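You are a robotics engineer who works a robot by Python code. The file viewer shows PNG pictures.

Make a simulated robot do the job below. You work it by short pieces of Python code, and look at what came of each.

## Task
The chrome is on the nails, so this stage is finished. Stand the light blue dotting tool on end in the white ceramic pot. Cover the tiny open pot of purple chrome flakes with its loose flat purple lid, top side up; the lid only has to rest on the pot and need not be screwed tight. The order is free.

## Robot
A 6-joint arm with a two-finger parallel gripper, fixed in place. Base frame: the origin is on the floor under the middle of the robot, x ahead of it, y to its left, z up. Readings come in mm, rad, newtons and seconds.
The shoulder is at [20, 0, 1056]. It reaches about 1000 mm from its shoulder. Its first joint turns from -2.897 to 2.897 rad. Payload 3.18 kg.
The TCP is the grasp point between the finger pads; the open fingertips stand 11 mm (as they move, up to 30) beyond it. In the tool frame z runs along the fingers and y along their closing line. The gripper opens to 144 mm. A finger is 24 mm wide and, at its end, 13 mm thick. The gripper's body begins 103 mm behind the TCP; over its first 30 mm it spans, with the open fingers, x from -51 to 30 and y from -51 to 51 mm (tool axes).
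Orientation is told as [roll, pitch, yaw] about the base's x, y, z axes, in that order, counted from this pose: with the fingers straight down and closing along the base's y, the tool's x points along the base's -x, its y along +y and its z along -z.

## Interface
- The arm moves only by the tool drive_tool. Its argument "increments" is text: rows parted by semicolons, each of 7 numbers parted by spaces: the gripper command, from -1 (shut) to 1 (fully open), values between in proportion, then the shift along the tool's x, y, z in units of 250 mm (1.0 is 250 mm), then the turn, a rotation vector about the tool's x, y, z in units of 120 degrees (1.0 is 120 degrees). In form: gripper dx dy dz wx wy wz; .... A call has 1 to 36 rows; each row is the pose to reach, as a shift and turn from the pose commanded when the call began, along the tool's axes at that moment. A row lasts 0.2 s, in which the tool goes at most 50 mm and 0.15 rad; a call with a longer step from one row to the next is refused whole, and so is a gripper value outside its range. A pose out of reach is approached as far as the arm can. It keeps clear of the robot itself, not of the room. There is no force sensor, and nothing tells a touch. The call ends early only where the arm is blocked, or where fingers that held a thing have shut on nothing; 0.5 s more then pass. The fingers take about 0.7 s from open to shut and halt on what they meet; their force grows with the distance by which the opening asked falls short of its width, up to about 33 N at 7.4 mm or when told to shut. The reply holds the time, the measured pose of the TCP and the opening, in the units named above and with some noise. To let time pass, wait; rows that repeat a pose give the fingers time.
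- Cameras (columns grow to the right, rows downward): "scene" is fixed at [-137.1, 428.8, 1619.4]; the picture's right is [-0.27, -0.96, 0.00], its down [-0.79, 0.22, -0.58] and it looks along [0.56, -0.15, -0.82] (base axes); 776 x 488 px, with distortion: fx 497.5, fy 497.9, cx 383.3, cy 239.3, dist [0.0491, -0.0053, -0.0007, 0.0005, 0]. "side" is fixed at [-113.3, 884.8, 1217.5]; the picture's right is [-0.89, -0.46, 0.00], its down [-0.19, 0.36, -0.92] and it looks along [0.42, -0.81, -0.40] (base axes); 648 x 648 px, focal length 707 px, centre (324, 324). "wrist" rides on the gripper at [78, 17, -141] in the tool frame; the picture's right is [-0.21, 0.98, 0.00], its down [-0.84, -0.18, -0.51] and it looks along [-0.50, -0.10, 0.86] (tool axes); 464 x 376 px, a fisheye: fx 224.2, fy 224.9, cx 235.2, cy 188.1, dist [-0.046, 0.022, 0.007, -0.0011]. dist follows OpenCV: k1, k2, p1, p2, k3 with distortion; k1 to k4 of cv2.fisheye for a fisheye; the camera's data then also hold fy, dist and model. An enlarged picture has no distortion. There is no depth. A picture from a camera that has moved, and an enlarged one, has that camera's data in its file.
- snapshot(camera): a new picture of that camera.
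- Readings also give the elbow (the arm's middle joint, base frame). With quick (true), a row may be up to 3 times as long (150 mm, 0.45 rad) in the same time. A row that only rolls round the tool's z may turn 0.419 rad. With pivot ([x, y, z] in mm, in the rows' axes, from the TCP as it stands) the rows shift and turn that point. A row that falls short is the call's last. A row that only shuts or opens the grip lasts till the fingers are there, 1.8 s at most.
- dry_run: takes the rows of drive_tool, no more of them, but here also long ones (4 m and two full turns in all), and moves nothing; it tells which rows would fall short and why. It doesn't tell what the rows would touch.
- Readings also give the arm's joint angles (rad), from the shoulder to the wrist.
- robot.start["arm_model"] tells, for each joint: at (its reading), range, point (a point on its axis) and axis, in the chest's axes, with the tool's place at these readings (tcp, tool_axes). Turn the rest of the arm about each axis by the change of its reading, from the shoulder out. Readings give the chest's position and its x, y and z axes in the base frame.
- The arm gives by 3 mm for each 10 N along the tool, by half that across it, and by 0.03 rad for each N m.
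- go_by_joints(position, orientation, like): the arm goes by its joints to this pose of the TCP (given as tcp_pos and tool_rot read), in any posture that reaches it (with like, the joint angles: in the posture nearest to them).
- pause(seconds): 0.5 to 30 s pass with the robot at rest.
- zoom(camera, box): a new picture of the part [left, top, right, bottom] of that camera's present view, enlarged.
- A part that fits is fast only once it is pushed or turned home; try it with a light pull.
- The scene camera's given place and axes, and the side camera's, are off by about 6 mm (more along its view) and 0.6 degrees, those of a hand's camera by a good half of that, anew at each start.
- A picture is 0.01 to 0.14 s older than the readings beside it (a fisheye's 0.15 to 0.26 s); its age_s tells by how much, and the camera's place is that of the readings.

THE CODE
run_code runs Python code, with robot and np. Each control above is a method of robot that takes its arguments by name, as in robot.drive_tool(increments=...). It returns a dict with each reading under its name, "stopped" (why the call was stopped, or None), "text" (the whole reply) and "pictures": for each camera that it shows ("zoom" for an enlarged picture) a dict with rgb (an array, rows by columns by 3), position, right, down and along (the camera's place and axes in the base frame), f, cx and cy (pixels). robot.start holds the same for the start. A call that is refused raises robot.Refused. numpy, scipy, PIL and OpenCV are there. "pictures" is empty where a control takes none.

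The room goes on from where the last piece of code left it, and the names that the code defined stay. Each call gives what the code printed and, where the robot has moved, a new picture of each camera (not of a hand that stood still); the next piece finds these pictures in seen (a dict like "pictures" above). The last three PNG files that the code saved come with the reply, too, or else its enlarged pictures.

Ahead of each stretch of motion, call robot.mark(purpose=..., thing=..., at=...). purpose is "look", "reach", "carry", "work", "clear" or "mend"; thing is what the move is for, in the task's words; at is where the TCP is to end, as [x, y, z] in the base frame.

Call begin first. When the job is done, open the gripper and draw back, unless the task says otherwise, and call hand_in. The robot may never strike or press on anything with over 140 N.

Request:
begin()

```text
The code runs in /workdir/runs/start0.
time: 0.0
tcp_pos: [438.1, -30.5, 955.7]
tool_rot: [0.0, 0.0, 0.001]
gripper_width: 143.5
joint angles: [0.072, 0.281, 0.0, 2.039, 0.0, 0.822, -0.073]
elbow: [162.7, -11.1, 1424.7]
chest position: [-0.6, 0.2, 1055.9]
chest axes: [[1.0, 0.0, 0.0], [0.0, 1.0, 0.0], [0.0, 0.0, 1.0]]
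at 0 s; pictures: scene, wrist, side
```

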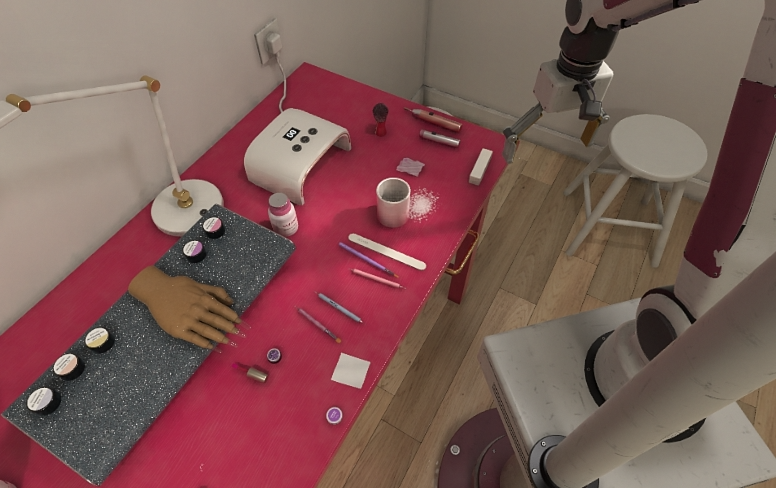

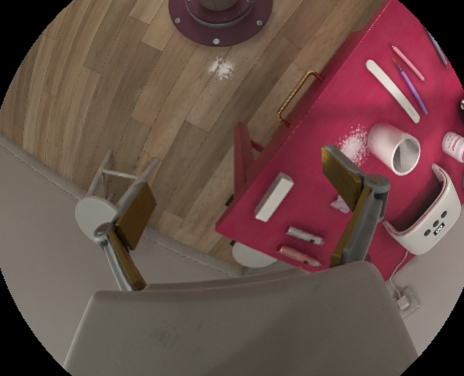

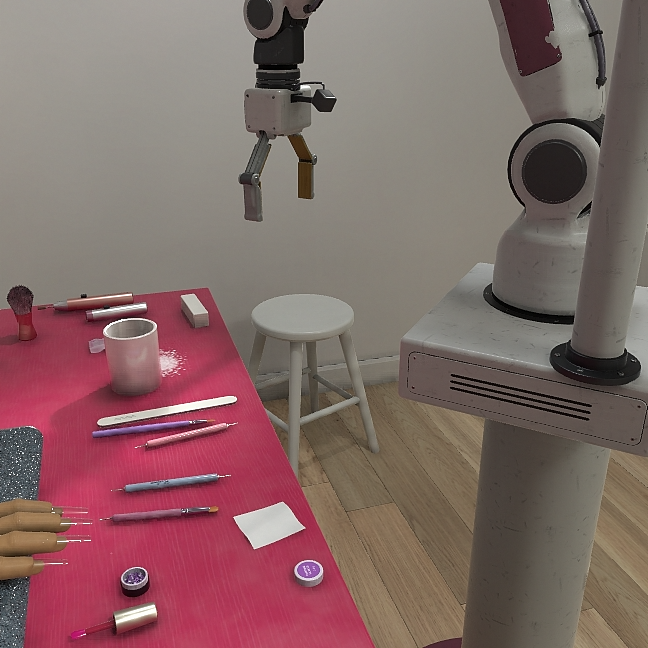

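```python
from PIL import Image
print(robot.start.keys())
print(robot.start['arm_model'])
for k,p in robot.start['pictures'].items(): print(k,{a:b for a,b in p.items() if a!='rgb'})
Z={}
def zz(name,cam,box):
    r=robot.zoom(camera=cam,box=box); p=r['pictures']['zoom']; Z[name]=p
    Image.fromarray(p['rgb']).save(name+'.png'); print(name,p['rgb'].shape,{a:b for a,b in p.items() if a!='rgb'})
zz('a','scene',[220,240,440,440])
zz('b','side',[60,400,340,648])
zz('c','side',[80,300,200,420])
```

```text
dict_keys(['stopped', 'text', 'time', 'tcp_pos', 'tool_rot', 'gripper_width', 'joint angles', 'elbow', 'chest position', 'chest axes', 'pictures', 'arm_model'])
{'at': [0.07138, 0.28135, 0.0, 2.0382, 0.00087, 0.82135, -0.07261], 'range': [[-2.86234, 2.86234], [-1.46608, 2.05949], [0.0, 0.0], [0.03491, 2.56563], [-2.86234, 2.86234], [-2.00713, 0.95993], [-3.00197, 3.00197]], 'point': [[20.0, 0.0, -168.4], [20.0, 0.0, 0.0], [52.7, -2.3, 113.4], [165.6, -10.4, 367.4], [270.3, -17.9, 322.1], [437.5, -29.8, 166.4], [437.6, -29.8, 96.4]], 'axis': [[0.0, 0.0, -1.0], [0.0712, 0.9975, 0.0], [0.0, 0.0, 0.0], [0.0712, 0.9975, 0.0], [0.7307, -0.0522, -0.6807], [0.0718, 0.9974, 0.0006], [0.0008, 0.0005, -1.0]], 'slides': [False, False, False, False, False, False, False], 'tcp': [437.7, -29.7, -99.6], 'tool_axes': [[-1.0, -0.0008, -0.0008], [-0.0008, 1.0, 0.0005], [0.0008, 0.0005, -1.0]]}
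scene {'position': array([-137.1,  428.8, 1619.4]), 'right': array([-0.2672, -0.9636,  0.    ]), 'down': array([-0.7855,  0.2178, -0.5793]), 'along': array([ 0.5582, -0.1548, -0.8151]), 'f': 497.5, 'cx': 383.3, 'cy': 239.3, 'fy': 497.9, 'dist': array([ 0.0491, -0.0053, -0.0007,  0.0005,  0.    ]), 'model': 'radial', 'age_s': 0.115}
wrist {'position': array([ 359. ,  -13.5, 1098.2]), 'right': array([ 0.2082,  0.978 , -0.    ]), 'down': array([ 0.8416, -0.1791,  0.5093]), 'along': array([ 0.4983, -0.106 , -0.8605]), 'f': 224.2, 'cx': 235.2, 'cy': 188.1, 'fy': 224.9, 'dist': array([-0.046 ,  0.022 ,  0.007 , -0.0011]), 'model': 'fisheye', 'age_s': 0.234}
side {'position': array([-113.3,  884.8, 1217.5]), 'right': array([-0.887 , -0.4618,  0.    ]), 'down': array([-0.1855,  0.3563, -0.9158]), 'along': array([ 0.4229, -0.8122, -0.4017]), 'f': 706.6, 'cx': 324.0, 'cy': 324.0, 'age_s': 0.101}
a (487, 776, 3) {'position': array([-137.1,  428.8, 1619.4]), 'right': array([-0.2672, -0.9636,  0.    ]), 'down': array([-0.7855,  0.2178, -0.5793]), 'along': array([ 0.5582, -0.1548, -0.8151]), 'f': 1222.6, 'cx': 517.9, 'cy': -1.9, 'age_s': 0.115}
b (648, 648, 3) {'position': array([-113.3,  884.8, 1217.5]), 'right': array([-0.887 , -0.4618,  0.    ]), 'down': array([-0.1855,  0.3563, -0.9158]), 'along': array([ 0.4229, -0.8122, -0.4017]), 'f': 1635.2, 'cx': 611.0, 'cy': -101.8, 'age_s': 0.101}
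c (648, 648, 3) {'position': array([-113.3,  884.8, 1217.5]), 'right': array([-0.887 , -0.4618,  0.    ]), 'down': array([-0.1855,  0.3563, -0.9158]), 'along': array([ 0.4229, -0.8122, -0.4017]), 'f': 3815.6, 'cx': 1317.6, 'cy': 129.6, 'age_s': 0.101}
at 0 s; pictures: a.png, b.png, c.png
```

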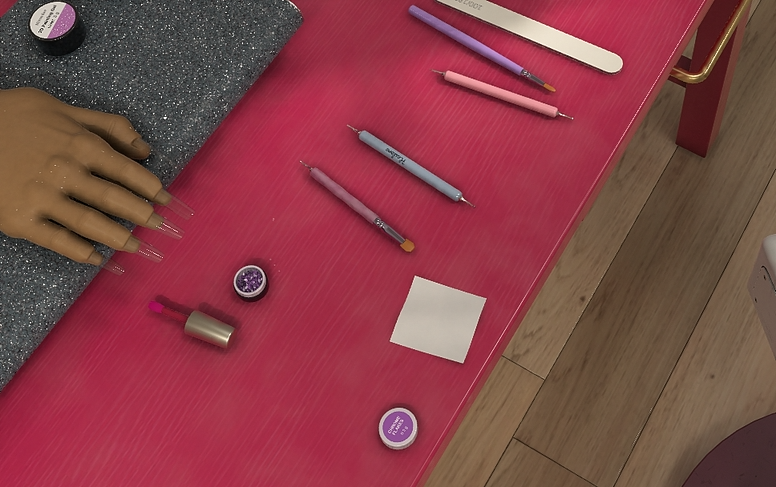

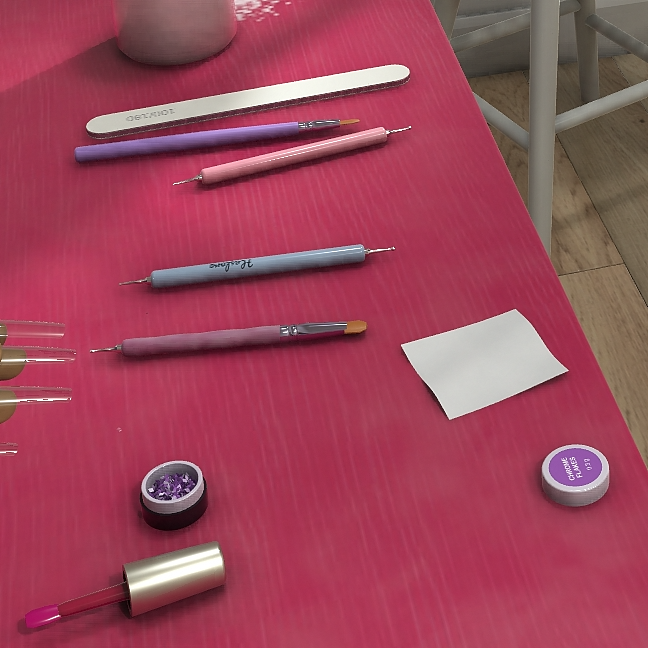

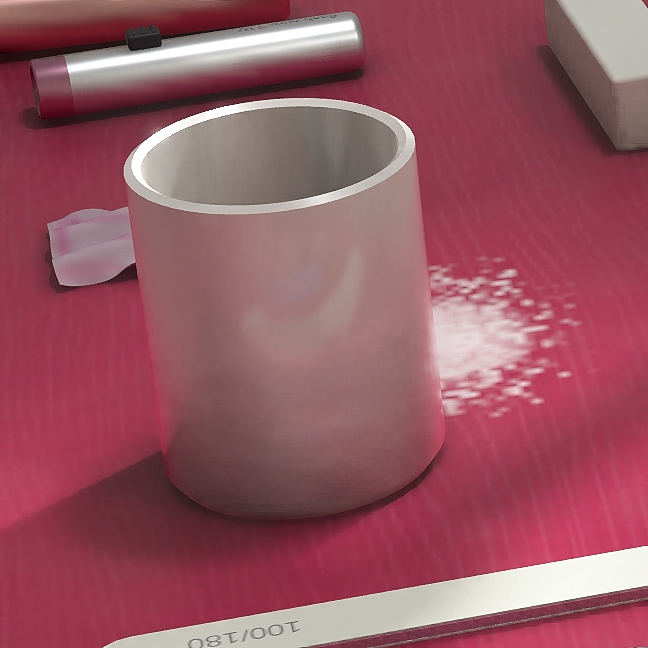

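```python
zz('d','side',[105,550,165,610])
zz('e','side',[280,543,340,603])
zz('f','scene',[350,165,440,235])
```

```text
d (648, 648, 3) {'position': array([-113.3,  884.8, 1217.5]), 'right': array([-0.887 , -0.4618,  0.    ]), 'down': array([-0.1855,  0.3563, -0.9158]), 'along': array([ 0.4229, -0.8122, -0.4017]), 'f': 7631.1, 'cx': 2365.2, 'cy': -2440.8, 'age_s': 0.101}
e (648, 648, 3) {'position': array([-113.3,  884.8, 1217.5]), 'right': array([-0.887 , -0.4618,  0.    ]), 'down': array([-0.1855,  0.3563, -0.9158]), 'along': array([ 0.4229, -0.8122, -0.4017]), 'f': 7631.1, 'cx': 475.2, 'cy': -2365.2, 'age_s': 0.101}
f (487, 776, 3) {'position': array([-137.1,  428.8, 1619.4]), 'right': array([-0.2672, -0.9636,  0.    ]), 'down': array([-0.7855,  0.2178, -0.5793]), 'along': array([ 0.5582, -0.1548, -0.8151]), 'f': 3473.2, 'cx': 306.4, 'cy': 517.3, 'age_s': 0.115}
at 0 s; pictures: d.png, e.png, f.png
```

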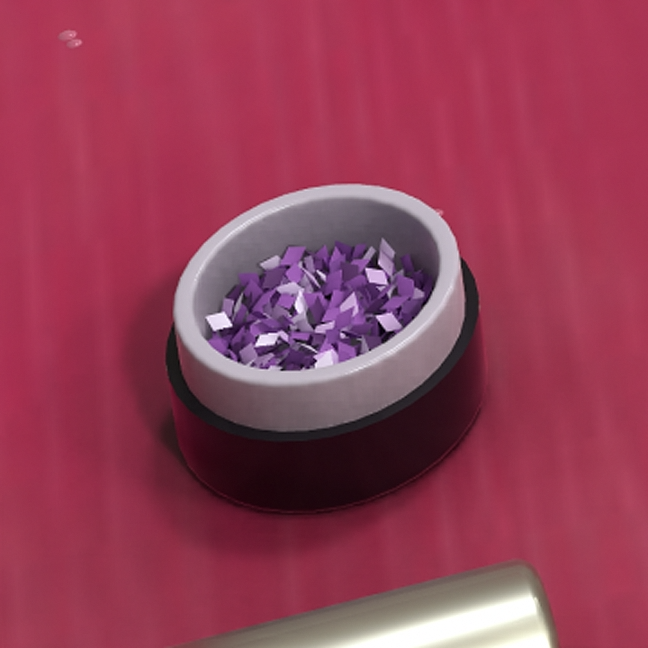

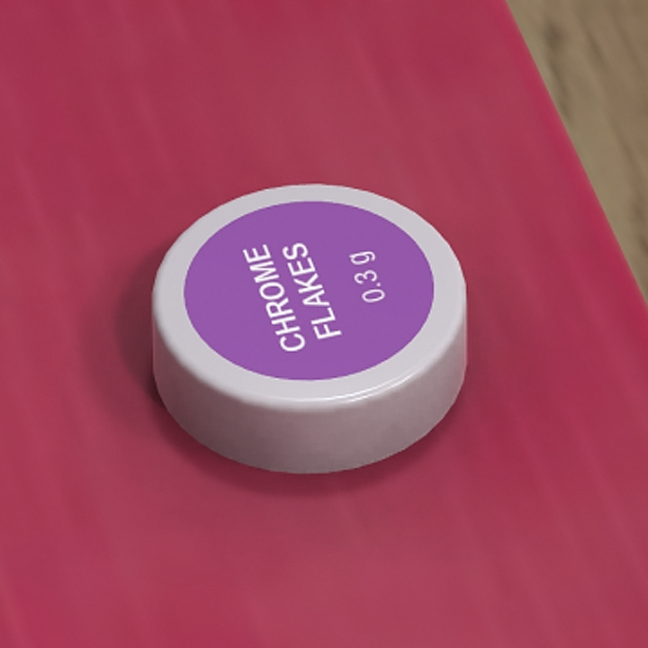

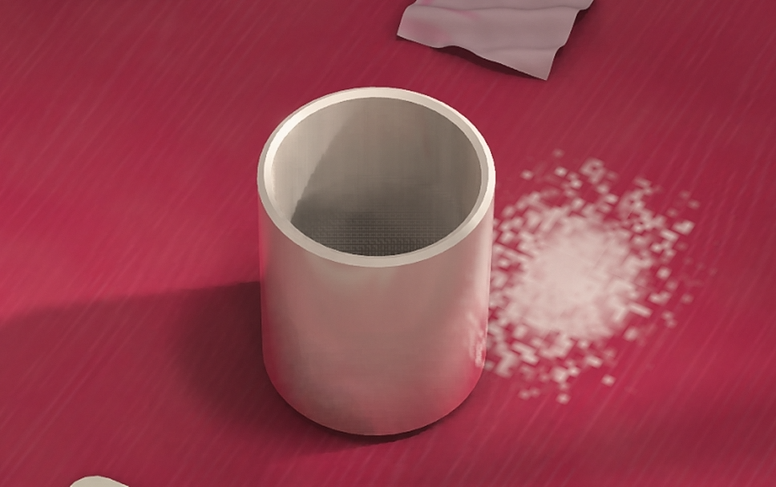

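```python
zz('g','scene',[250,340,298,370])
zz('h','scene',[310,400,358,430])
zz('i','scene',[300,283,380,333])
```

```text
g (487, 776, 3) {'position': array([-137.1,  428.8, 1619.4]), 'right': array([-0.2672, -0.9636,  0.    ]), 'down': array([-0.7855,  0.2178, -0.5793]), 'along': array([ 0.5582, -0.1548, -0.8151]), 'f': 7869.7, 'cx': 2109.2, 'cy': -1577.1, 'age_s': 0.115}
h (487, 776, 3) {'position': array([-137.1,  428.8, 1619.4]), 'right': array([-0.2672, -0.9636,  0.    ]), 'down': array([-0.7855,  0.2178, -0.5793]), 'along': array([ 0.5582, -0.1548, -0.8151]), 'f': 7869.7, 'cx': 1163.3, 'cy': -2517.3, 'age_s': 0.115}
i (487, 776, 3) {'position': array([-137.1,  428.8, 1619.4]), 'right': array([-0.2672, -0.9636,  0.    ]), 'down': array([-0.7855,  0.2178, -0.5793]), 'along': array([ 0.5582, -0.1548, -0.8151]), 'f': 4833.6, 'cx': 808.2, 'cy': -422.5, 'age_s': 0.115}
at 0 s; pictures: g.png, h.png, i.png
```

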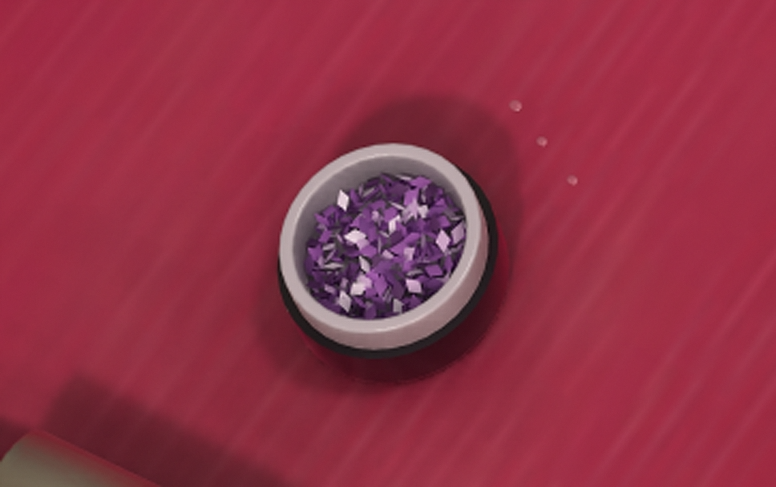

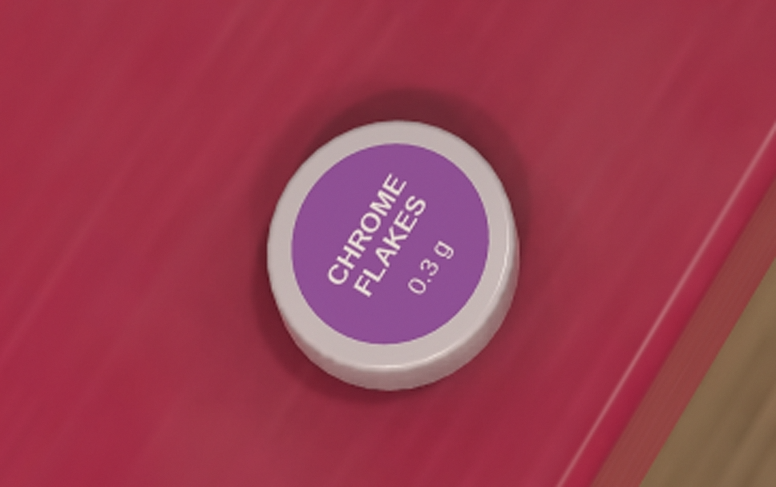

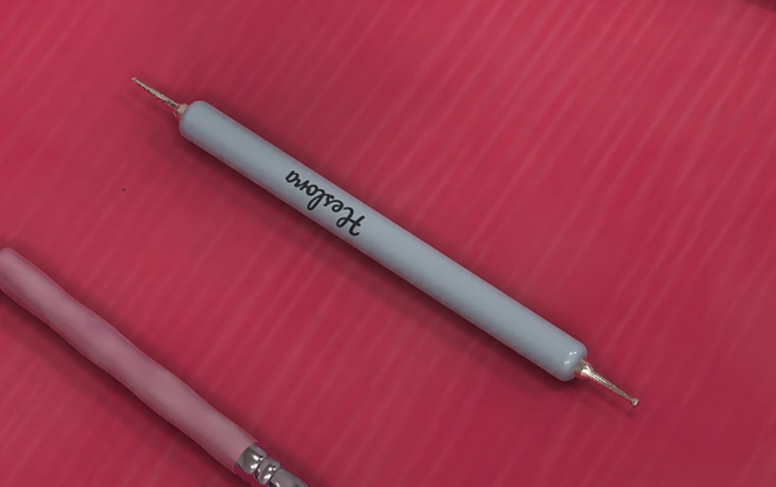

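```python
zz('j','scene',[470,50,650,170])
zz('k','side',[210,80,360,230])
zz('l','side',[110,425,235,550])
```

```text
j (487, 776, 3) {'position': array([-137.1,  428.8, 1619.4]), 'right': array([-0.2672, -0.9636,  0.    ]), 'down': array([-0.7855,  0.2178, -0.5793]), 'along': array([ 0.5582, -0.1548, -0.8151]), 'f': 2032.9, 'cx': -324.3, 'cy': 765.6, 'age_s': 0.115}
k (648, 648, 3) {'position': array([-113.3,  884.8, 1217.5]), 'right': array([-0.887 , -0.4618,  0.    ]), 'down': array([-0.1855,  0.3563, -0.9158]), 'along': array([ 0.4229, -0.8122, -0.4017]), 'f': 3052.5, 'cx': 492.5, 'cy': 1054.1, 'age_s': 0.101}
l (648, 648, 3) {'position': array([-113.3,  884.8, 1217.5]), 'right': array([-0.887 , -0.4618,  0.    ]), 'down': array([-0.1855,  0.3563, -0.9158]), 'along': array([ 0.4229, -0.8122, -0.4017]), 'f': 3662.9, 'cx': 1109.4, 'cy': -523.6, 'age_s': 0.101}
at 0 s; pictures: j.png, k.png, l.png
```

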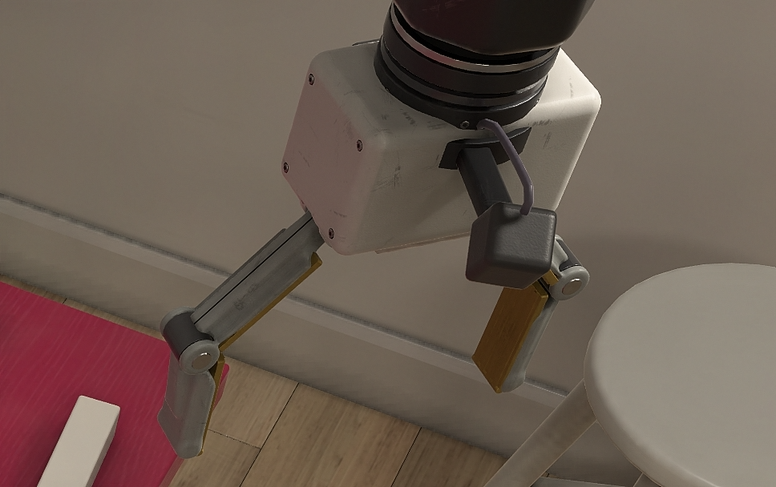

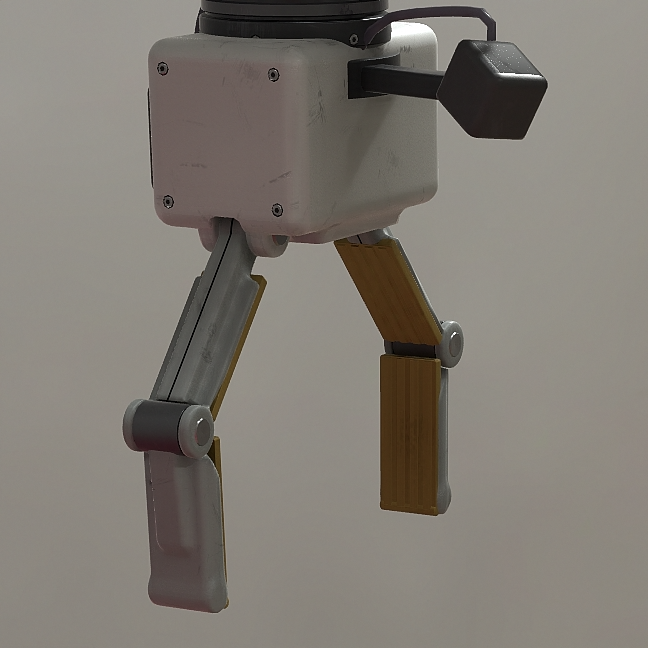

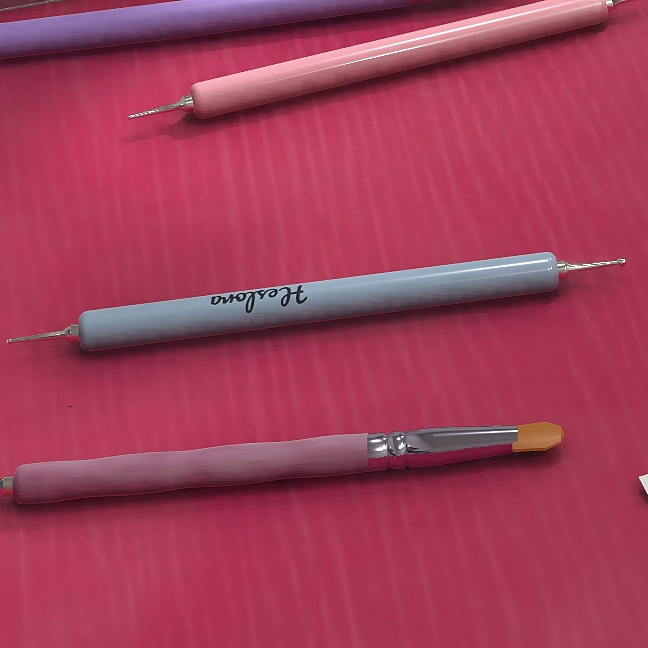

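```python
def ray(p,u,v):
    d=p['right']*(u-p['cx'])/p['f']+p['down']*(v-p['cy'])/p['f']+p['along']
    return np.array(p['position'],float), d/np.linalg.norm(d)
def tri(*obs):
    A=np.zeros((3,3));b=np.zeros(3);R=[]
    for n,u,v in obs:
        o,d=ray(Z[n],u,v);M=np.eye(3)-np.outer(d,d);A+=M;b+=M@o;R.append((o,M))
    x=np.linalg.solve(A,b)
    return x.round(1),[round(float(np.linalg.norm(M@(x-o))),1) for o,M in R]
print('lid',tri(('e',309,290),('h',390.5,243.5)))
print('pot',tri(('d',317,284),('g',381,238)))
print('cup',tri(('c',270,156),('f',376,177)))
print('tipA',tri(('l',9,341),('i',134,80)))
print('tipB',tri(('l',622,261),('i',635,402)))
print('speck',tri(('l',70,406),('i',123.5,189.5)))
print('paper',tri(('b',402,345),('a',415,277)),tri(('b',516,309),('a',487,297)),tri(('b',568,371),('a',464,362)),tri(('b',449,419),('a',390,341)))
print('screws',tri(('k',163,68),('j',311,79)),tri(('k',273.5,74.5),('j',359.5,145.5)),tri(('k',168,202),('j',286,168)),tri(('k',277,210),('j',331.5,233.5)))
print('hinge',tri(('k',201,432),('j',202,358)),tri(('k',455,344),('j',572,286)))
print('padcorner',tri(('k',380,509),('j',472,358)),tri(('k',437,515),('j',498,393)))
zz('w0','wrist',[330,0,464,190])
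zz('w1','wrist',[210,140,350,280])
zz('m','scene',[360,90,520,200])
```

```text
lid (array([129.8, 443.3, 748.4]), [2.6, 2.6])
pot (array([263. , 527.4, 753.3]), [2.2, 2.2])
cup (array([527.7, 224. , 822.1]), [2.2, 2.2])
tipA (array([380. , 431.9, 742.6]), [2.3, 2.3])
tipB (array([281.6, 349.8, 742.9]), [2.5, 2.5])
speck (array([357.6, 438.9, 738.7]), [2.3, 2.3])
paper (array([237.3, 407.3, 742.6]), [2.7, 2.7]) (array([208.2, 358.3, 739.2]), [2.1, 2.1]) (array([164.4, 387.1, 741.4]), [2.5, 2.5]) (array([194.4, 435.9, 740.6]), [2.6, 2.6])
screws (array([ 473.7,   -7.2, 1109.4]), [1.1, 1.1]) (array([ 430.4,   -7. , 1109.3]), [1.4, 1.4]) (array([ 473.7,   -7.5, 1065.7]), [1.6, 1.6]) (array([ 430.2,   -7.1, 1066. ]), [1.7, 1.7])
hinge (array([439. ,  31. , 998.5]), [1.5, 1.5]) (array([ 439.4, -150. ,  997.2]), [2.2, 2.2])
padcorner (array([ 465.4, -136.4,  933.5]), [2.4, 2.4]) (array([ 440.1, -136.3,  934. ]), [2.4, 2.4])
w0 (464, 464, 3) {'position': array([ 359. ,  -13.5, 1098.2]), 'right': array([ 0.2082,  0.978 , -0.    ]), 'down': array([ 0.8416, -0.1791,  0.5093]), 'along': array([ 0.4983, -0.106 , -0.8605]), 'f': 214.9, 'cx': 2.9, 'cy': 460.8, 'age_s': 0.234}
w1 (464, 464, 3) {'position': array([ 359. ,  -13.5, 1098.2]), 'right': array([ 0.2082,  0.978 , -0.    ]), 'down': array([ 0.8416, -0.1791,  0.5093]), 'along': array([ 0.4983, -0.106 , -0.8605]), 'f': 632.1, 'cx': 76.2, 'cy': 153.8, 'age_s': 0.234}
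m (487, 776, 3) {'position': array([-137.1,  428.8, 1619.4]), 'right': array([-0.2672, -0.9636,  0.    ]), 'down': array([-0.7855,  0.2178, -0.5793]), 'along': array([ 0.5582, -0.1548, -0.8151]), 'f': 2218.4, 'cx': 136.4, 'cy': 661.6, 'age_s': 0.115}
at 0 s; pictures: w0.png, w1.png, m.png
```

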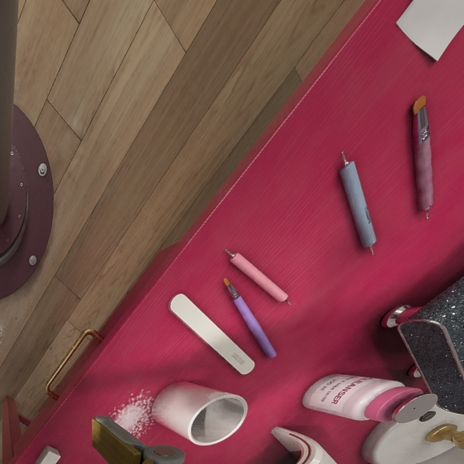

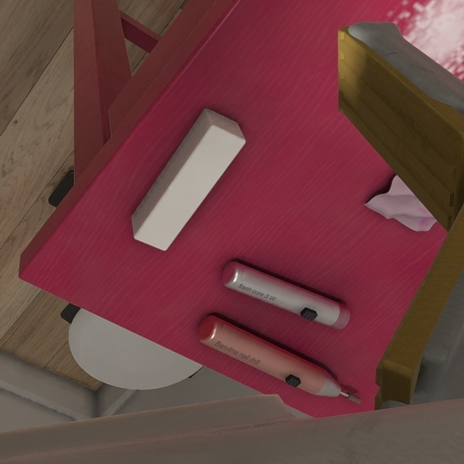

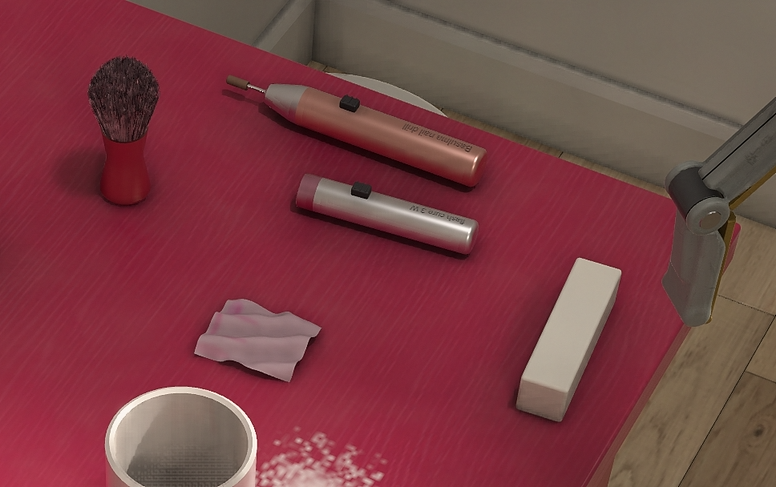

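```python
from scipy.spatial.transform import Rotation as Ro
from scipy.optimize import least_squares
r=robot.snapshot(camera='side'); print(r.keys(), r['text'])
print('platform',tri(('b',0,0),('a',0,0)) if 0 else '')
zz('n','side',[380,240,648,460])
zz('o','scene',[460,280,776,488])
zz('p','side',[40,270,230,370])
```

```text
dict_keys(['stopped', 'text', 'taken', 'pictures']) taken
platform 
n (648, 648, 3) {'position': array([-113.3,  884.8, 1217.5]), 'right': array([-0.887 , -0.4618,  0.    ]), 'down': array([-0.1855,  0.3563, -0.9158]), 'along': array([ 0.4229, -0.8122, -0.4017]), 'f': 1708.5, 'cx': -135.4, 'cy': 261.1, 'age_s': 0.101}
o (487, 776, 3) {'position': array([-137.1,  428.8, 1619.4]), 'right': array([-0.2672, -0.9636,  0.    ]), 'down': array([-0.7855,  0.2178, -0.5793]), 'along': array([ 0.5582, -0.1548, -0.8151]), 'f': 1177.8, 'cx': -153.2, 'cy': -94.1, 'age_s': 0.115}
p (648, 648, 3) {'position': array([-113.3,  884.8, 1217.5]), 'right': array([-0.887 , -0.4618,  0.    ]), 'down': array([-0.1855,  0.3563, -0.9158]), 'along': array([ 0.4229, -0.8122, -0.4017]), 'f': 2409.8, 'cx': 968.6, 'cy': 337.6, 'age_s': 0.101}
at 0 s; pictures: n.png, o.png, p.png
```

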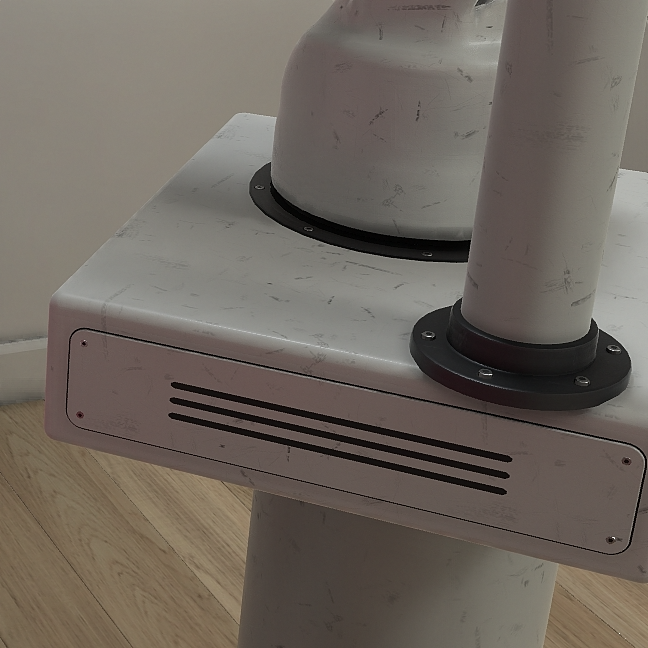

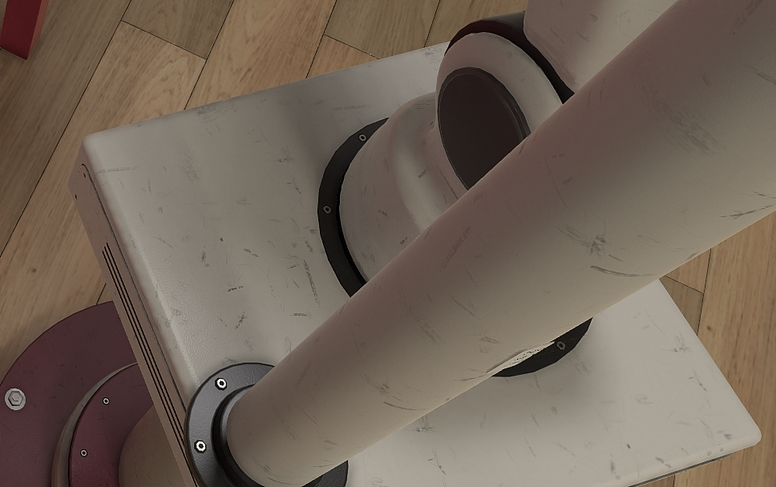

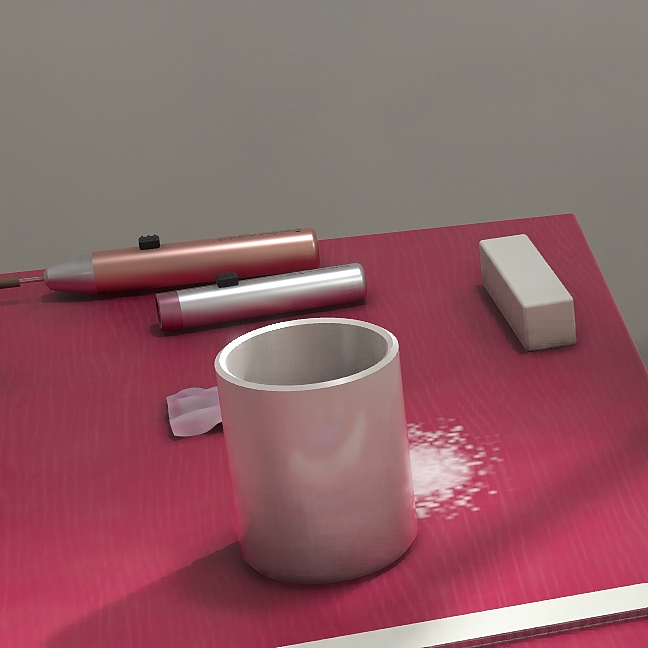

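```python
zz('w2','wrist',[385,20,455,90])
zz('w3','wrist',[310,115,430,235])
zz('w4','wrist',[80,165,180,265])
```

```text
w2 (464, 464, 3) {'position': array([ 359. ,  -13.5, 1098.2]), 'right': array([ 0.2082,  0.978 , -0.    ]), 'down': array([ 0.8416, -0.1791,  0.5093]), 'along': array([ 0.4983, -0.106 , -0.8605]), 'f': 296.2, 'cx': -171.4, 'cy': 635.0, 'age_s': 0.234}
w3 (464, 464, 3) {'position': array([ 359. ,  -13.5, 1098.2]), 'right': array([ 0.2082,  0.978 , -0.    ]), 'down': array([ 0.8416, -0.1791,  0.5093]), 'along': array([ 0.4983, -0.106 , -0.8605]), 'f': 488.9, 'cx': -170.7, 'cy': 276.9, 'age_s': 0.234}
w4 (464, 464, 3) {'position': array([ 359. ,  -13.5, 1098.2]), 'right': array([ 0.2082,  0.978 , -0.    ]), 'down': array([ 0.8416, -0.1791,  0.5093]), 'along': array([ 0.4983, -0.106 , -0.8605]), 'f': 718.6, 'cx': 645.5, 'cy': 117.9, 'age_s': 0.234}
at 0 s; pictures: w2.png, w3.png, w4.png
```

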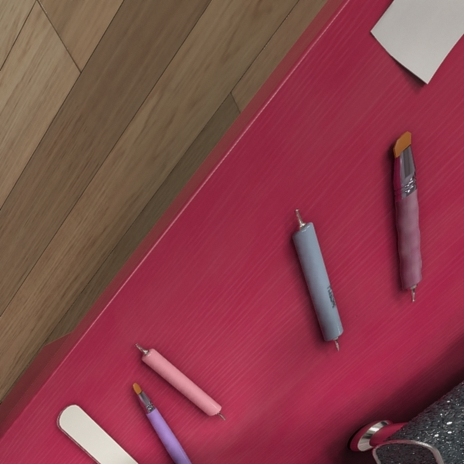

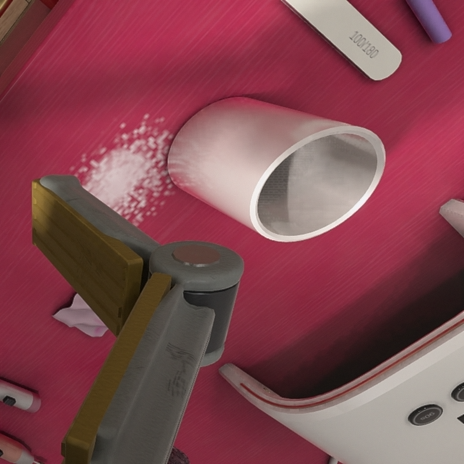

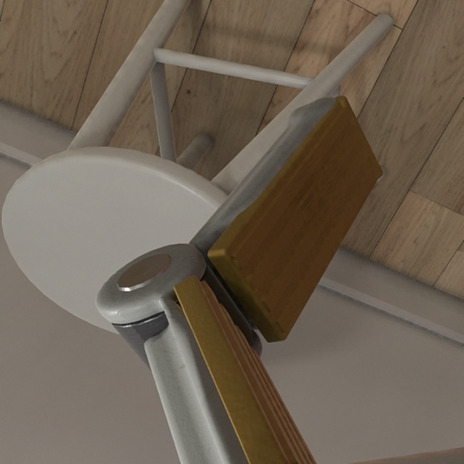

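```python
R0=np.diag([-1.,1,-1])
def Rof(rpy): return Ro.from_euler('xyz',rpy).as_matrix()@R0
def rpy_of(R): return Ro.from_matrix(R@R0.T).as_euler('xyz')
def camname(p):
    if np.allclose(p['position'],[-137.1,428.8,1619.4],atol=.5): return 0
    if np.allclose(p['position'],[-113.3,884.8,1217.5],atol=.5): return 1
    return 2
def cam(p,C):
    c=C[camname(p)]; M=np.array([p['right'],p['down'],p['along']],float).T
    U,_,Vt=np.linalg.svd(M); M=U@Vt
    return np.array(p['position'])+M@c[:3], M@Ro.from_rotvec(c[3:6]*1e-3).as_matrix()
def proj(p,X,C):
    o,M=cam(p,C); q=(np.asarray(X,float)-o)@M
    return np.stack([p['f']*q[...,0]/q[...,2]+p['cx'],p['f']*q[...,1]/q[...,2]+p['cy']],-1)
W={'lid':[('e',309,290,1.5),('h',390.5,243.5,1.5)],
'pot':[('d',317,284,2),('g',381,238,2)],
'cup':[('c',270,156,2),('f',376,177,2),('w3',318,183,5)],
'tipA':[('l',9,341,1.5),('i',134,80,1.5),('w2',338.5,350.5,2)],
'tipB':[('l',622,261,1),('i',635,402,1),('w2',297,210.5,2)],
'speck':[('l',70,406,1),('i',123.5,189.5,1)],
'p1':[('b',402,345,1),('a',415,277,1),('w2',427,84,3)],'p2':[('b',516,309,1),('a',487,297,1),('w2',371,31,3)],'p3':[('b',568,371,1),('a',464,362,1)],'p4':[('b',449,419,1),('a',390,341,1)],
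'b1':[('w1',205,108,2),('m',566,390,2),('p',573,300,2)],'b2':[('w1',246,141,2),('m',521,378,2),('p',524,306,2)],
'b3':[('w1',166,250,2),('m',578,258,2),('p',480,241,2)],'b4':[('w1',132,236,2),('m',621,269,2),('p',526,234,2)],
'pl1':[('n',429,335,1),('o',221,383.5,1)],'pl2':[('n',486,372,1),('o',200.5,446,1)],'corner':[('n',54,292,4),('o',85,138,4)]}
RING=[('n',260,187,0),('n',308,229,1),('n',428,255,2),('o',362,137,0),('o',327,209,1),('o',561,345,5)]
POSE={0:(np.array([437.9,-30.1,956.]),Rof([0,0,0.0005]),143.7)}
# gripper obs: (pose, feature, pic,u,v,sigma)
G=[(0,'s--','k',163,68,1),(0,'s--','j',311,79,1),(0,'s+-','k',273.5,74.5,1),(0,'s+-','j',359.5,145.5,1),(0,'s-+','k',168,202,1),(0,'s-+','j',286,168,1),(0,'s++','k',277,210,1),(0,'s++','j',331.5,233.5,1),
(0,'h+','k',201,432,1.5),(0,'h+','j',202,358,1.5),(0,'h-','k',455,344,1.5),(0,'h-','j',572,286,1.5),(0,'h+','w3',197,254,3),(0,'h-','w4',144,271,3),
(0,'c--','k',380,509,2),(0,'c--','j',472,358,2),(0,'c+-','k',437,515,2),(0,'c+-','j',498,393,2),(0,'c+-','w4',345,96,4),(0,'c--','w4',383,174,4),(0,'c++','w3',32,180,3),(0,'c-+','w3',32,243,3)]
def gpt(f,g,pp,w):
    s=lambda c:1 if c=='+' else -1
    if f[0]=='s': return np.array([s(f[1])*g[0],g[1],g[2] if f[2]=='-' else g[3]])
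    if f[0]=='h': return np.array([g[4],s(f[1])*(w/2+g[5]),pp[6]-g[6]])
    if f[0]=='c': return np.array([s(f[1])*g[7],s(f[2])*w/2,pp[6]])
SAMEZ=[('tipA','tipB',.3),('speck','p2',1.)]
def fit(verbose=True):
    global C,WP,GP,PP
    names=list(W); pk=list(POSE)
    x0=np.concatenate([np.zeros(18),[21,50,-152,-110,13,17,62,12],[90,870,0.39]]+[np.r_[np.zeros(6),20,0] for k in pk]+[tri(*[o[:3] for o in W[n]])[0] for n in names])
    def un(x):
        n=29+8*len(pk)
        return x[:18].reshape(3,6),x[18:26],x[26:29],dict(zip(pk,x[29:n].reshape(-1,8))),dict(zip(names,x[n:].reshape(-1,3)))
    def res(x,lab=None):
        C,g,rg,PP,WP=un(x); r=[]
        def add(l,v):
            r.append(np.atleast_1d(v))
            if lab is not None: lab.append((l,np.round(v,1)))
        for i in range(3): add(('cam',i),C[i]/(np.array([4,4,10,7,7,7])*(1 if i<2 else .55)))
        for n in names:
            for z,u,v,s in W[n]: add((n,z),(proj(Z[z],WP[n],C)-[u,v])/s)
        for z,u,v,k in RING:
            a=rg[2]+k*np.pi/4; add(('ring',z,k),(proj(Z[z],[20+rg[0]*np.cos(a),rg[0]*np.sin(a),rg[1]],C)-[u,v])/1.)
        for k,f,z,u,v,s in G:
            p,R,w=POSE[k]; pp=PP[k]
            X=p+pp[:3]+R@Ro.from_rotvec(pp[3:6]*1e-3).apply(gpt(f,g,pp,w+pp[7])); add((k,f,z),(proj(Z[z],X,C)-[u,v])/s)
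        for k in pk: add(('pose',k),np.r_[PP[k][:3]/.5,PP[k][3:6]/2,PP[k][7]/.5])
        add('ext',(PP[0][6]-11)/.7)
        for a,b,s in SAMEZ: add((a,b),(WP[a][2]-WP[b][2])/s)
        return np.concatenate(r)
    S=least_squares(res,x0,loss='soft_l1',f_scale=2); lab=[];res(S.x,lab)
    C,GP,rg,PP,WP=un(S.x); sd=un(np.sqrt(np.diag(np.linalg.inv(S.jac.T@S.jac))))
    np.set_printoptions(suppress=True,precision=2,linewidth=160)
    print('cost',S.cost,'\nC',C,'\ng',GP,'ring',rg,'\n',PP)
    for n in names: print(n,WP[n],sd[4][n])
    print([l for l in lab if np.abs(l[1]).max()>1.8])
fit()
```

```text
cost 230.90853981521994 
C [[ -0.     0.99  17.29  -3.54 -11.07  -6.75]
 [  3.88   4.78   5.54   6.13  -3.78  -3.94]
 [ -0.15   0.48  -2.09  -0.45   4.39  -0.17]] 
g [  20.87   48.94 -156.73 -114.83   12.84   13.95   60.63   12.  ] ring [ 78.47 884.3    0.27] 
 {0: array([-0.01, -0.46,  0.07,  0.94,  0.8 , -0.33, 10.86,  0.21])}
lid [127.06 447.91 756.56] [1.21 1.63 1.67]
pot [256.04 531.   761.29] [1.31 1.77 1.66]
cup [511.66 240.51 833.04] [1.27 1.26 1.34]
tipA [369.37 439.56 753.01] [1.26 1.55 1.45]
tipB [274.55 358.77 753.15] [1.05 1.39 1.43]
speck [347.81 446.02 748.82] [1.23 1.57 1.5 ]
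p1 [231.98 413.74 751.57] [1.2  1.59 1.58]
p2 [202.9  366.55 749.48] [1.13 1.52 1.53]
p3 [160.78 393.73 750.66] [1.26 1.65 1.8 ]
p4 [189.85 441.41 749.61] [1.32 1.72 1.82]
b1 [545.17  28.34 771.48] [1.83 1.6  1.8 ]
b2 [559.45  48.4  773.38] [1.47 1.2  1.58]
b3 [631.12  -9.64 773.78] [1.8  1.42 1.75]
b4 [617.22 -29.05 773.23] [1.76 1.43 1.77]
pl1 [-21.6  178.81 890.18] [1.11 1.4  1.7 ]
pl2 [-49.38 204.4  890.5 ] [1.16 1.44 1.75]
corner [144.5  195.88 881.9 ] [2.24 3.49 3.19]
[(('b1', 'w1'), array([2. , 7.7])), (('ring', 'n', 2), array([-2.3,  0.7])), (('ring', 'o', 0), array([1.2, 2. ])), (('ring', 'o', 1), array([-2.3,  0.5])), (('ring', 'o', 5), array([ 27.4, -73. ]))]
at 0 s; pictures: none, as the robot has not moved
```

```python
RING[-1]=('o',561,345,4)
W['b1']=W['b1'][1:]
fit()
import cv2
def onz(p,u,v,z):
    o,M=cam(p,C); d=M@np.array([(u-p['cx'])/p['f'],(v-p['cy'])/p['f'],1]); return o+d*(z-o[2])/d[2]
def circ(c,r,n=120,R=np.eye(3)):
    t=np.linspace(0,2*np.pi,n); return np.asarray(c)+r*np.stack([np.cos(t),np.sin(t),0*t],1)@R.T
def overlay(name,curves,out):
    im=Z[name]['rgb'].copy()
    for X in curves:
        for q in proj(Z[name],np.atleast_2d(X),C): cv2.circle(im,(int(q[0]),int(q[1])),1,(0,255,0),-1)
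    Image.fromarray(im).save(out)
L=WP['lid'];P=WP['pot'];Cu=WP['cup']
overlay('e',[circ(L,11.7),circ(L-[0,0,9],14.7)],'o1.png')
overlay('d',[circ(P,13),circ(P-[0,0,7],14.7),circ(P-[0,0,15],14.7)],'o2.png')
overlay('c',[circ(Cu,36),circ(Cu,32),circ(Cu-[0,0,83],36)],'o3.png')
```

```text
cost 12.064422527031393 
C [[ -2.74   2.67  12.26  -1.77 -11.36  -3.12]
 [  1.95   2.77  -1.3    2.96  -2.43  -1.55]
 [  0.04   0.79  -2.91   1.92   5.24   2.98]] 
g [  20.97   49.6  -157.71 -115.6    12.61   14.45   60.82   12.06] ring [ 78.75 883.88   0.3 ] 
 {0: array([-0.12, -0.1 ,  0.04, -0.22,  0.31,  0.51, 10.92,  0.31])}
lid [126.55 452.57 757.31] [0.88 1.11 1.62]
pot [256.44 535.64 762.2 ] [1.1  1.22 1.61]
cup [512.8  242.85 833.32] [1.24 1.04 1.32]
tipA [370.24 443.49 753.47] [1.15 1.08 1.41]
tipB [274.59 362.65 753.56] [0.88 0.97 1.39]
speck [348.51 450.08 749.39] [1.1  1.1  1.46]
p1 [231.92 417.95 752.1 ] [1.   1.16 1.54]
p2 [202.55 370.65 749.92] [0.92 1.13 1.49]
p3 [160.29 398.1  751.23] [1.   1.23 1.76]
p4 [189.65 445.88 750.26] [1.09 1.27 1.78]
b1 [546.49  30.5  771.71] [1.99 1.87 1.95]
b2 [560.53  49.54 772.5 ] [1.43 1.14 1.54]
b3 [632.6   -9.1  772.67] [1.76 1.37 1.7 ]
b4 [618.57 -28.58 772.07] [1.77 1.42 1.73]
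pl1 [-23.65 182.86 891.05] [0.55 1.02 1.64]
pl2 [-51.47 208.64 891.48] [0.57 1.02 1.69]
corner [143.21 199.37 882.66] [2.15 3.41 3.19]
[]
at 0 s; pictures: o1.png, o2.png, o3.png
```

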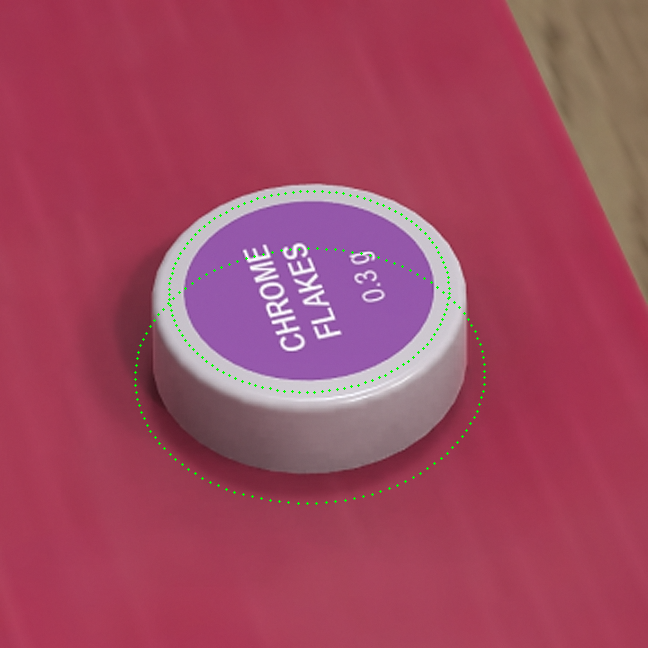

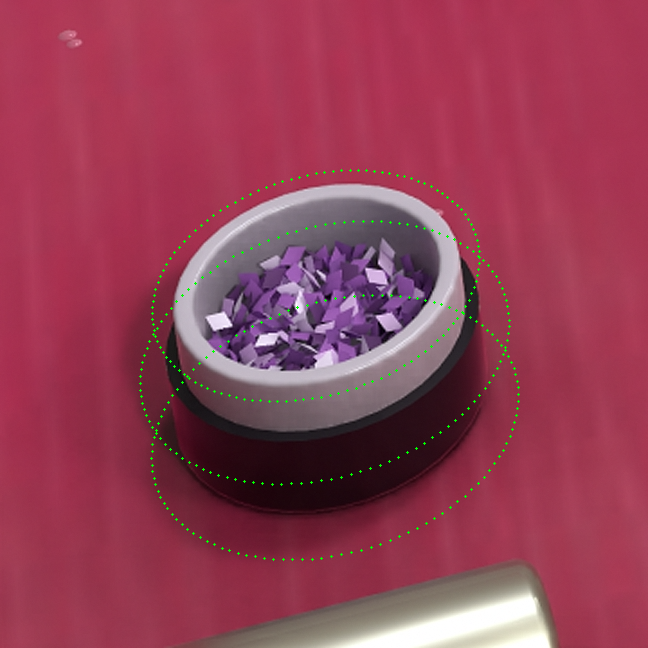

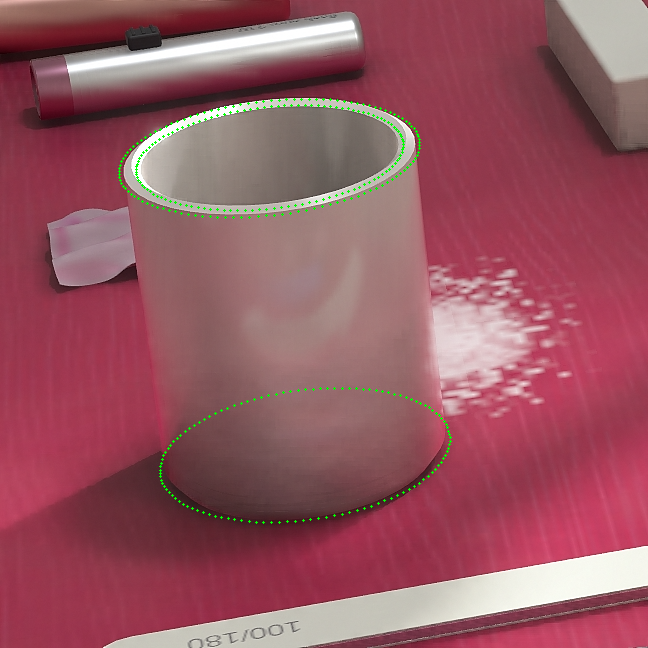

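```python
from scipy.interpolate import CubicSpline
CMD=[np.array([437.9,-30.1,956.]),Rof([0,0,0.0005]),144.]
def gcmd(w): return float(np.clip(2*w/144-1,-1,1))
def rows_of(poses):
    p0,Rr,_=CMD; out=[]
    for p,R,w in poses:
        d=Rr.T@(np.asarray(p)-p0)/250; rv=Ro.from_matrix(Rr.T@R).as_rotvec()/np.radians(120)
        out.append(' '.join('%.6f'%v for v in [gcmd(w),*d,*rv]))
    return '; '.join(out)
def go(poses):
    global last
    last=robot.drive_tool(increments=rows_of(poses))
    CMD[:]=[np.array(poses[-1][0],float),poses[-1][1],poses[-1][2]]
    print(last['text']); print('stopped',last['stopped'],'cmd',CMD[0],rpy_of(CMD[1]).round(4).tolist())
    return last
def bez(ctrl,s):
    c=[np.asarray(x,float) for x in ctrl]
    while len(c)>1: c=[a*(1-s)+b*s for a,b in zip(c,c[1:])]
    return c[0]
def sm(t): t=np.clip(t,0,1); return t*t*(3-2*t)
def path(ctrl,R1=None,w1=None,n=10,rr=(0,1),wr=(0,1),start=None):
    p0,Ra,w0=start or CMD
    R1=Ra if R1 is None else R1; w1=w0 if w1 is None else w1
    rv=Ro.from_matrix(Ra.T@R1).as_rotvec()
    S=np.array([bez([p0]+list(ctrl),s) for s in np.linspace(0,1,300)]); l=np.r_[0,np.cumsum(np.linalg.norm(np.diff(S,axis=0),axis=1))]+np.arange(300)*1e-9
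    out=[]
    for i in range(1,n+1):
        t=i/n; p=np.array([np.interp(sm(t)*l[-1],l,S[:,k]) for k in range(3)])
        out.append((p,Ra@Ro.from_rotvec(rv*sm((t-rr[0])/(rr[1]-rr[0]))).as_matrix(),w0+(w1-w0)*np.clip((t-wr[0])/(wr[1]-wr[0]),0,1)))
    return out
def steps(ps):
    q=[tuple(CMD)]+ps
    print('max step',max(np.linalg.norm(b[0]-a[0]) for a,b in zip(q,q[1:])),max(Ro.from_matrix(a[1].T@b[1]).magnitude() for a,b in zip(q,q[1:])))
RL=Rof([0,0,np.radians(-20)])
ps=path([[400,270,956],[L[0]+20,L[1]-10,930],[L[0],L[1],808]],RL,44,n=21,wr=(.2,.7))
steps(ps); d=robot.dry_run(increments=rows_of(ps)); print(d['text'])
```

```text
max step 45.582663116908876 0.02495011630640868
every row is in reach
at 0 s; pictures: scene, wrist, side
```

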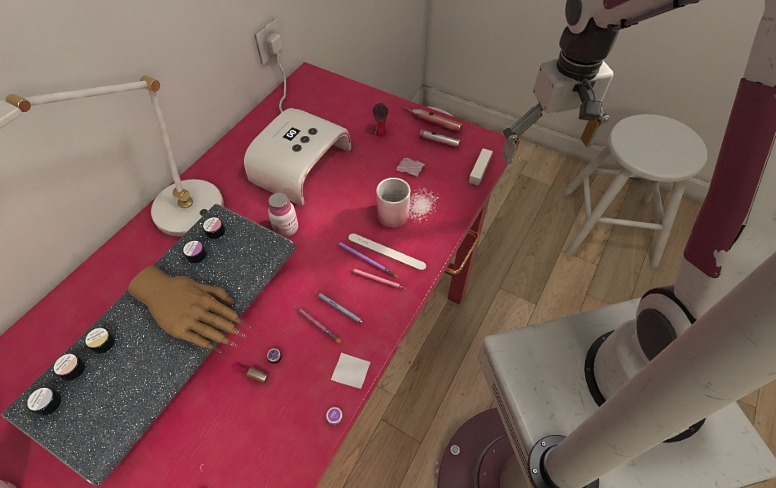

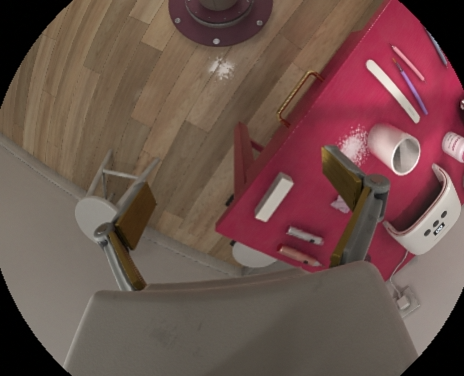

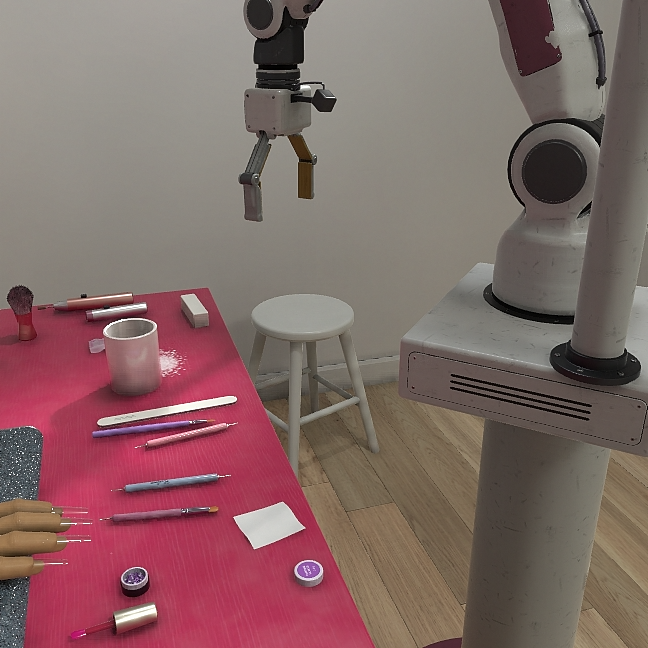

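```python
robot.mark(purpose='reach',thing='flat purple lid',at=[float(L[0]),float(L[1]),781.])
go(ps)
def zat(name,camn,X,half):
    p=robot.snapshot(camera=camn)['pictures'][camn]; o,M=cam(p,C); q=(np.asarray(X,float)-o)@M; x,y=q[:2]/q[2]; r=np.hypot(x,y)
    if p.get('model')=='fisheye':
        t=np.arctan(r);k=p['dist']; s=t*(1+k[0]*t**2+k[1]*t**4+k[2]*t**6+k[3]*t**8)/r
    elif p.get('model')=='radial': k=p['dist']; s=1+k[0]*r*r+k[1]*r**4
    else: s=1
    u,v=p['f']*x*s+p['cx'],p['f']*y*s+p['cy']; h,w=p['rgb'].shape[:2]; a=1.6 if camn=='scene' else 1
    box=[int(max(0,u-half*a)),int(max(0,v-half)),int(min(w,u+half*a)),int(min(h,v+half))]
    Z[name]=robot.zoom(camera=camn,box=box)['pictures']['zoom']; Image.fromarray(Z[name]['rgb']).save(name+'.png')
zat('s1','side',[L[0],L[1],800],65)
zat('c1','scene',[L[0],L[1],800],35)
zat('w5','wrist',[L[0],L[1],785],55)
```

```text
time: 4.7
tcp_pos: [125.5, 453.8, 807.6]
tool_rot: [-0.001, -0.002, -0.352]
gripper_width: 44.1
joint angles: [-1.34, 0.642, 0.0, 1.983, -0.003, 0.518, 1.695]
elbow: [81.9, 258.1, 1349.4]
joints allow a turn about the tool's z of: [1.222, -4.712]
chest position: [-0.6, 0.2, 1055.9]
chest axes: [[1.0, 0.0, 0.0], [0.0, 1.0, 0.0], [0.0, 0.0, 1.0]]
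stopped None cmd [126.55 452.57 808.  ] [0.0, 0.0, -0.3491]
at 5 s; pictures: scene, wrist, side, s1.png, c1.png, w5.png
```

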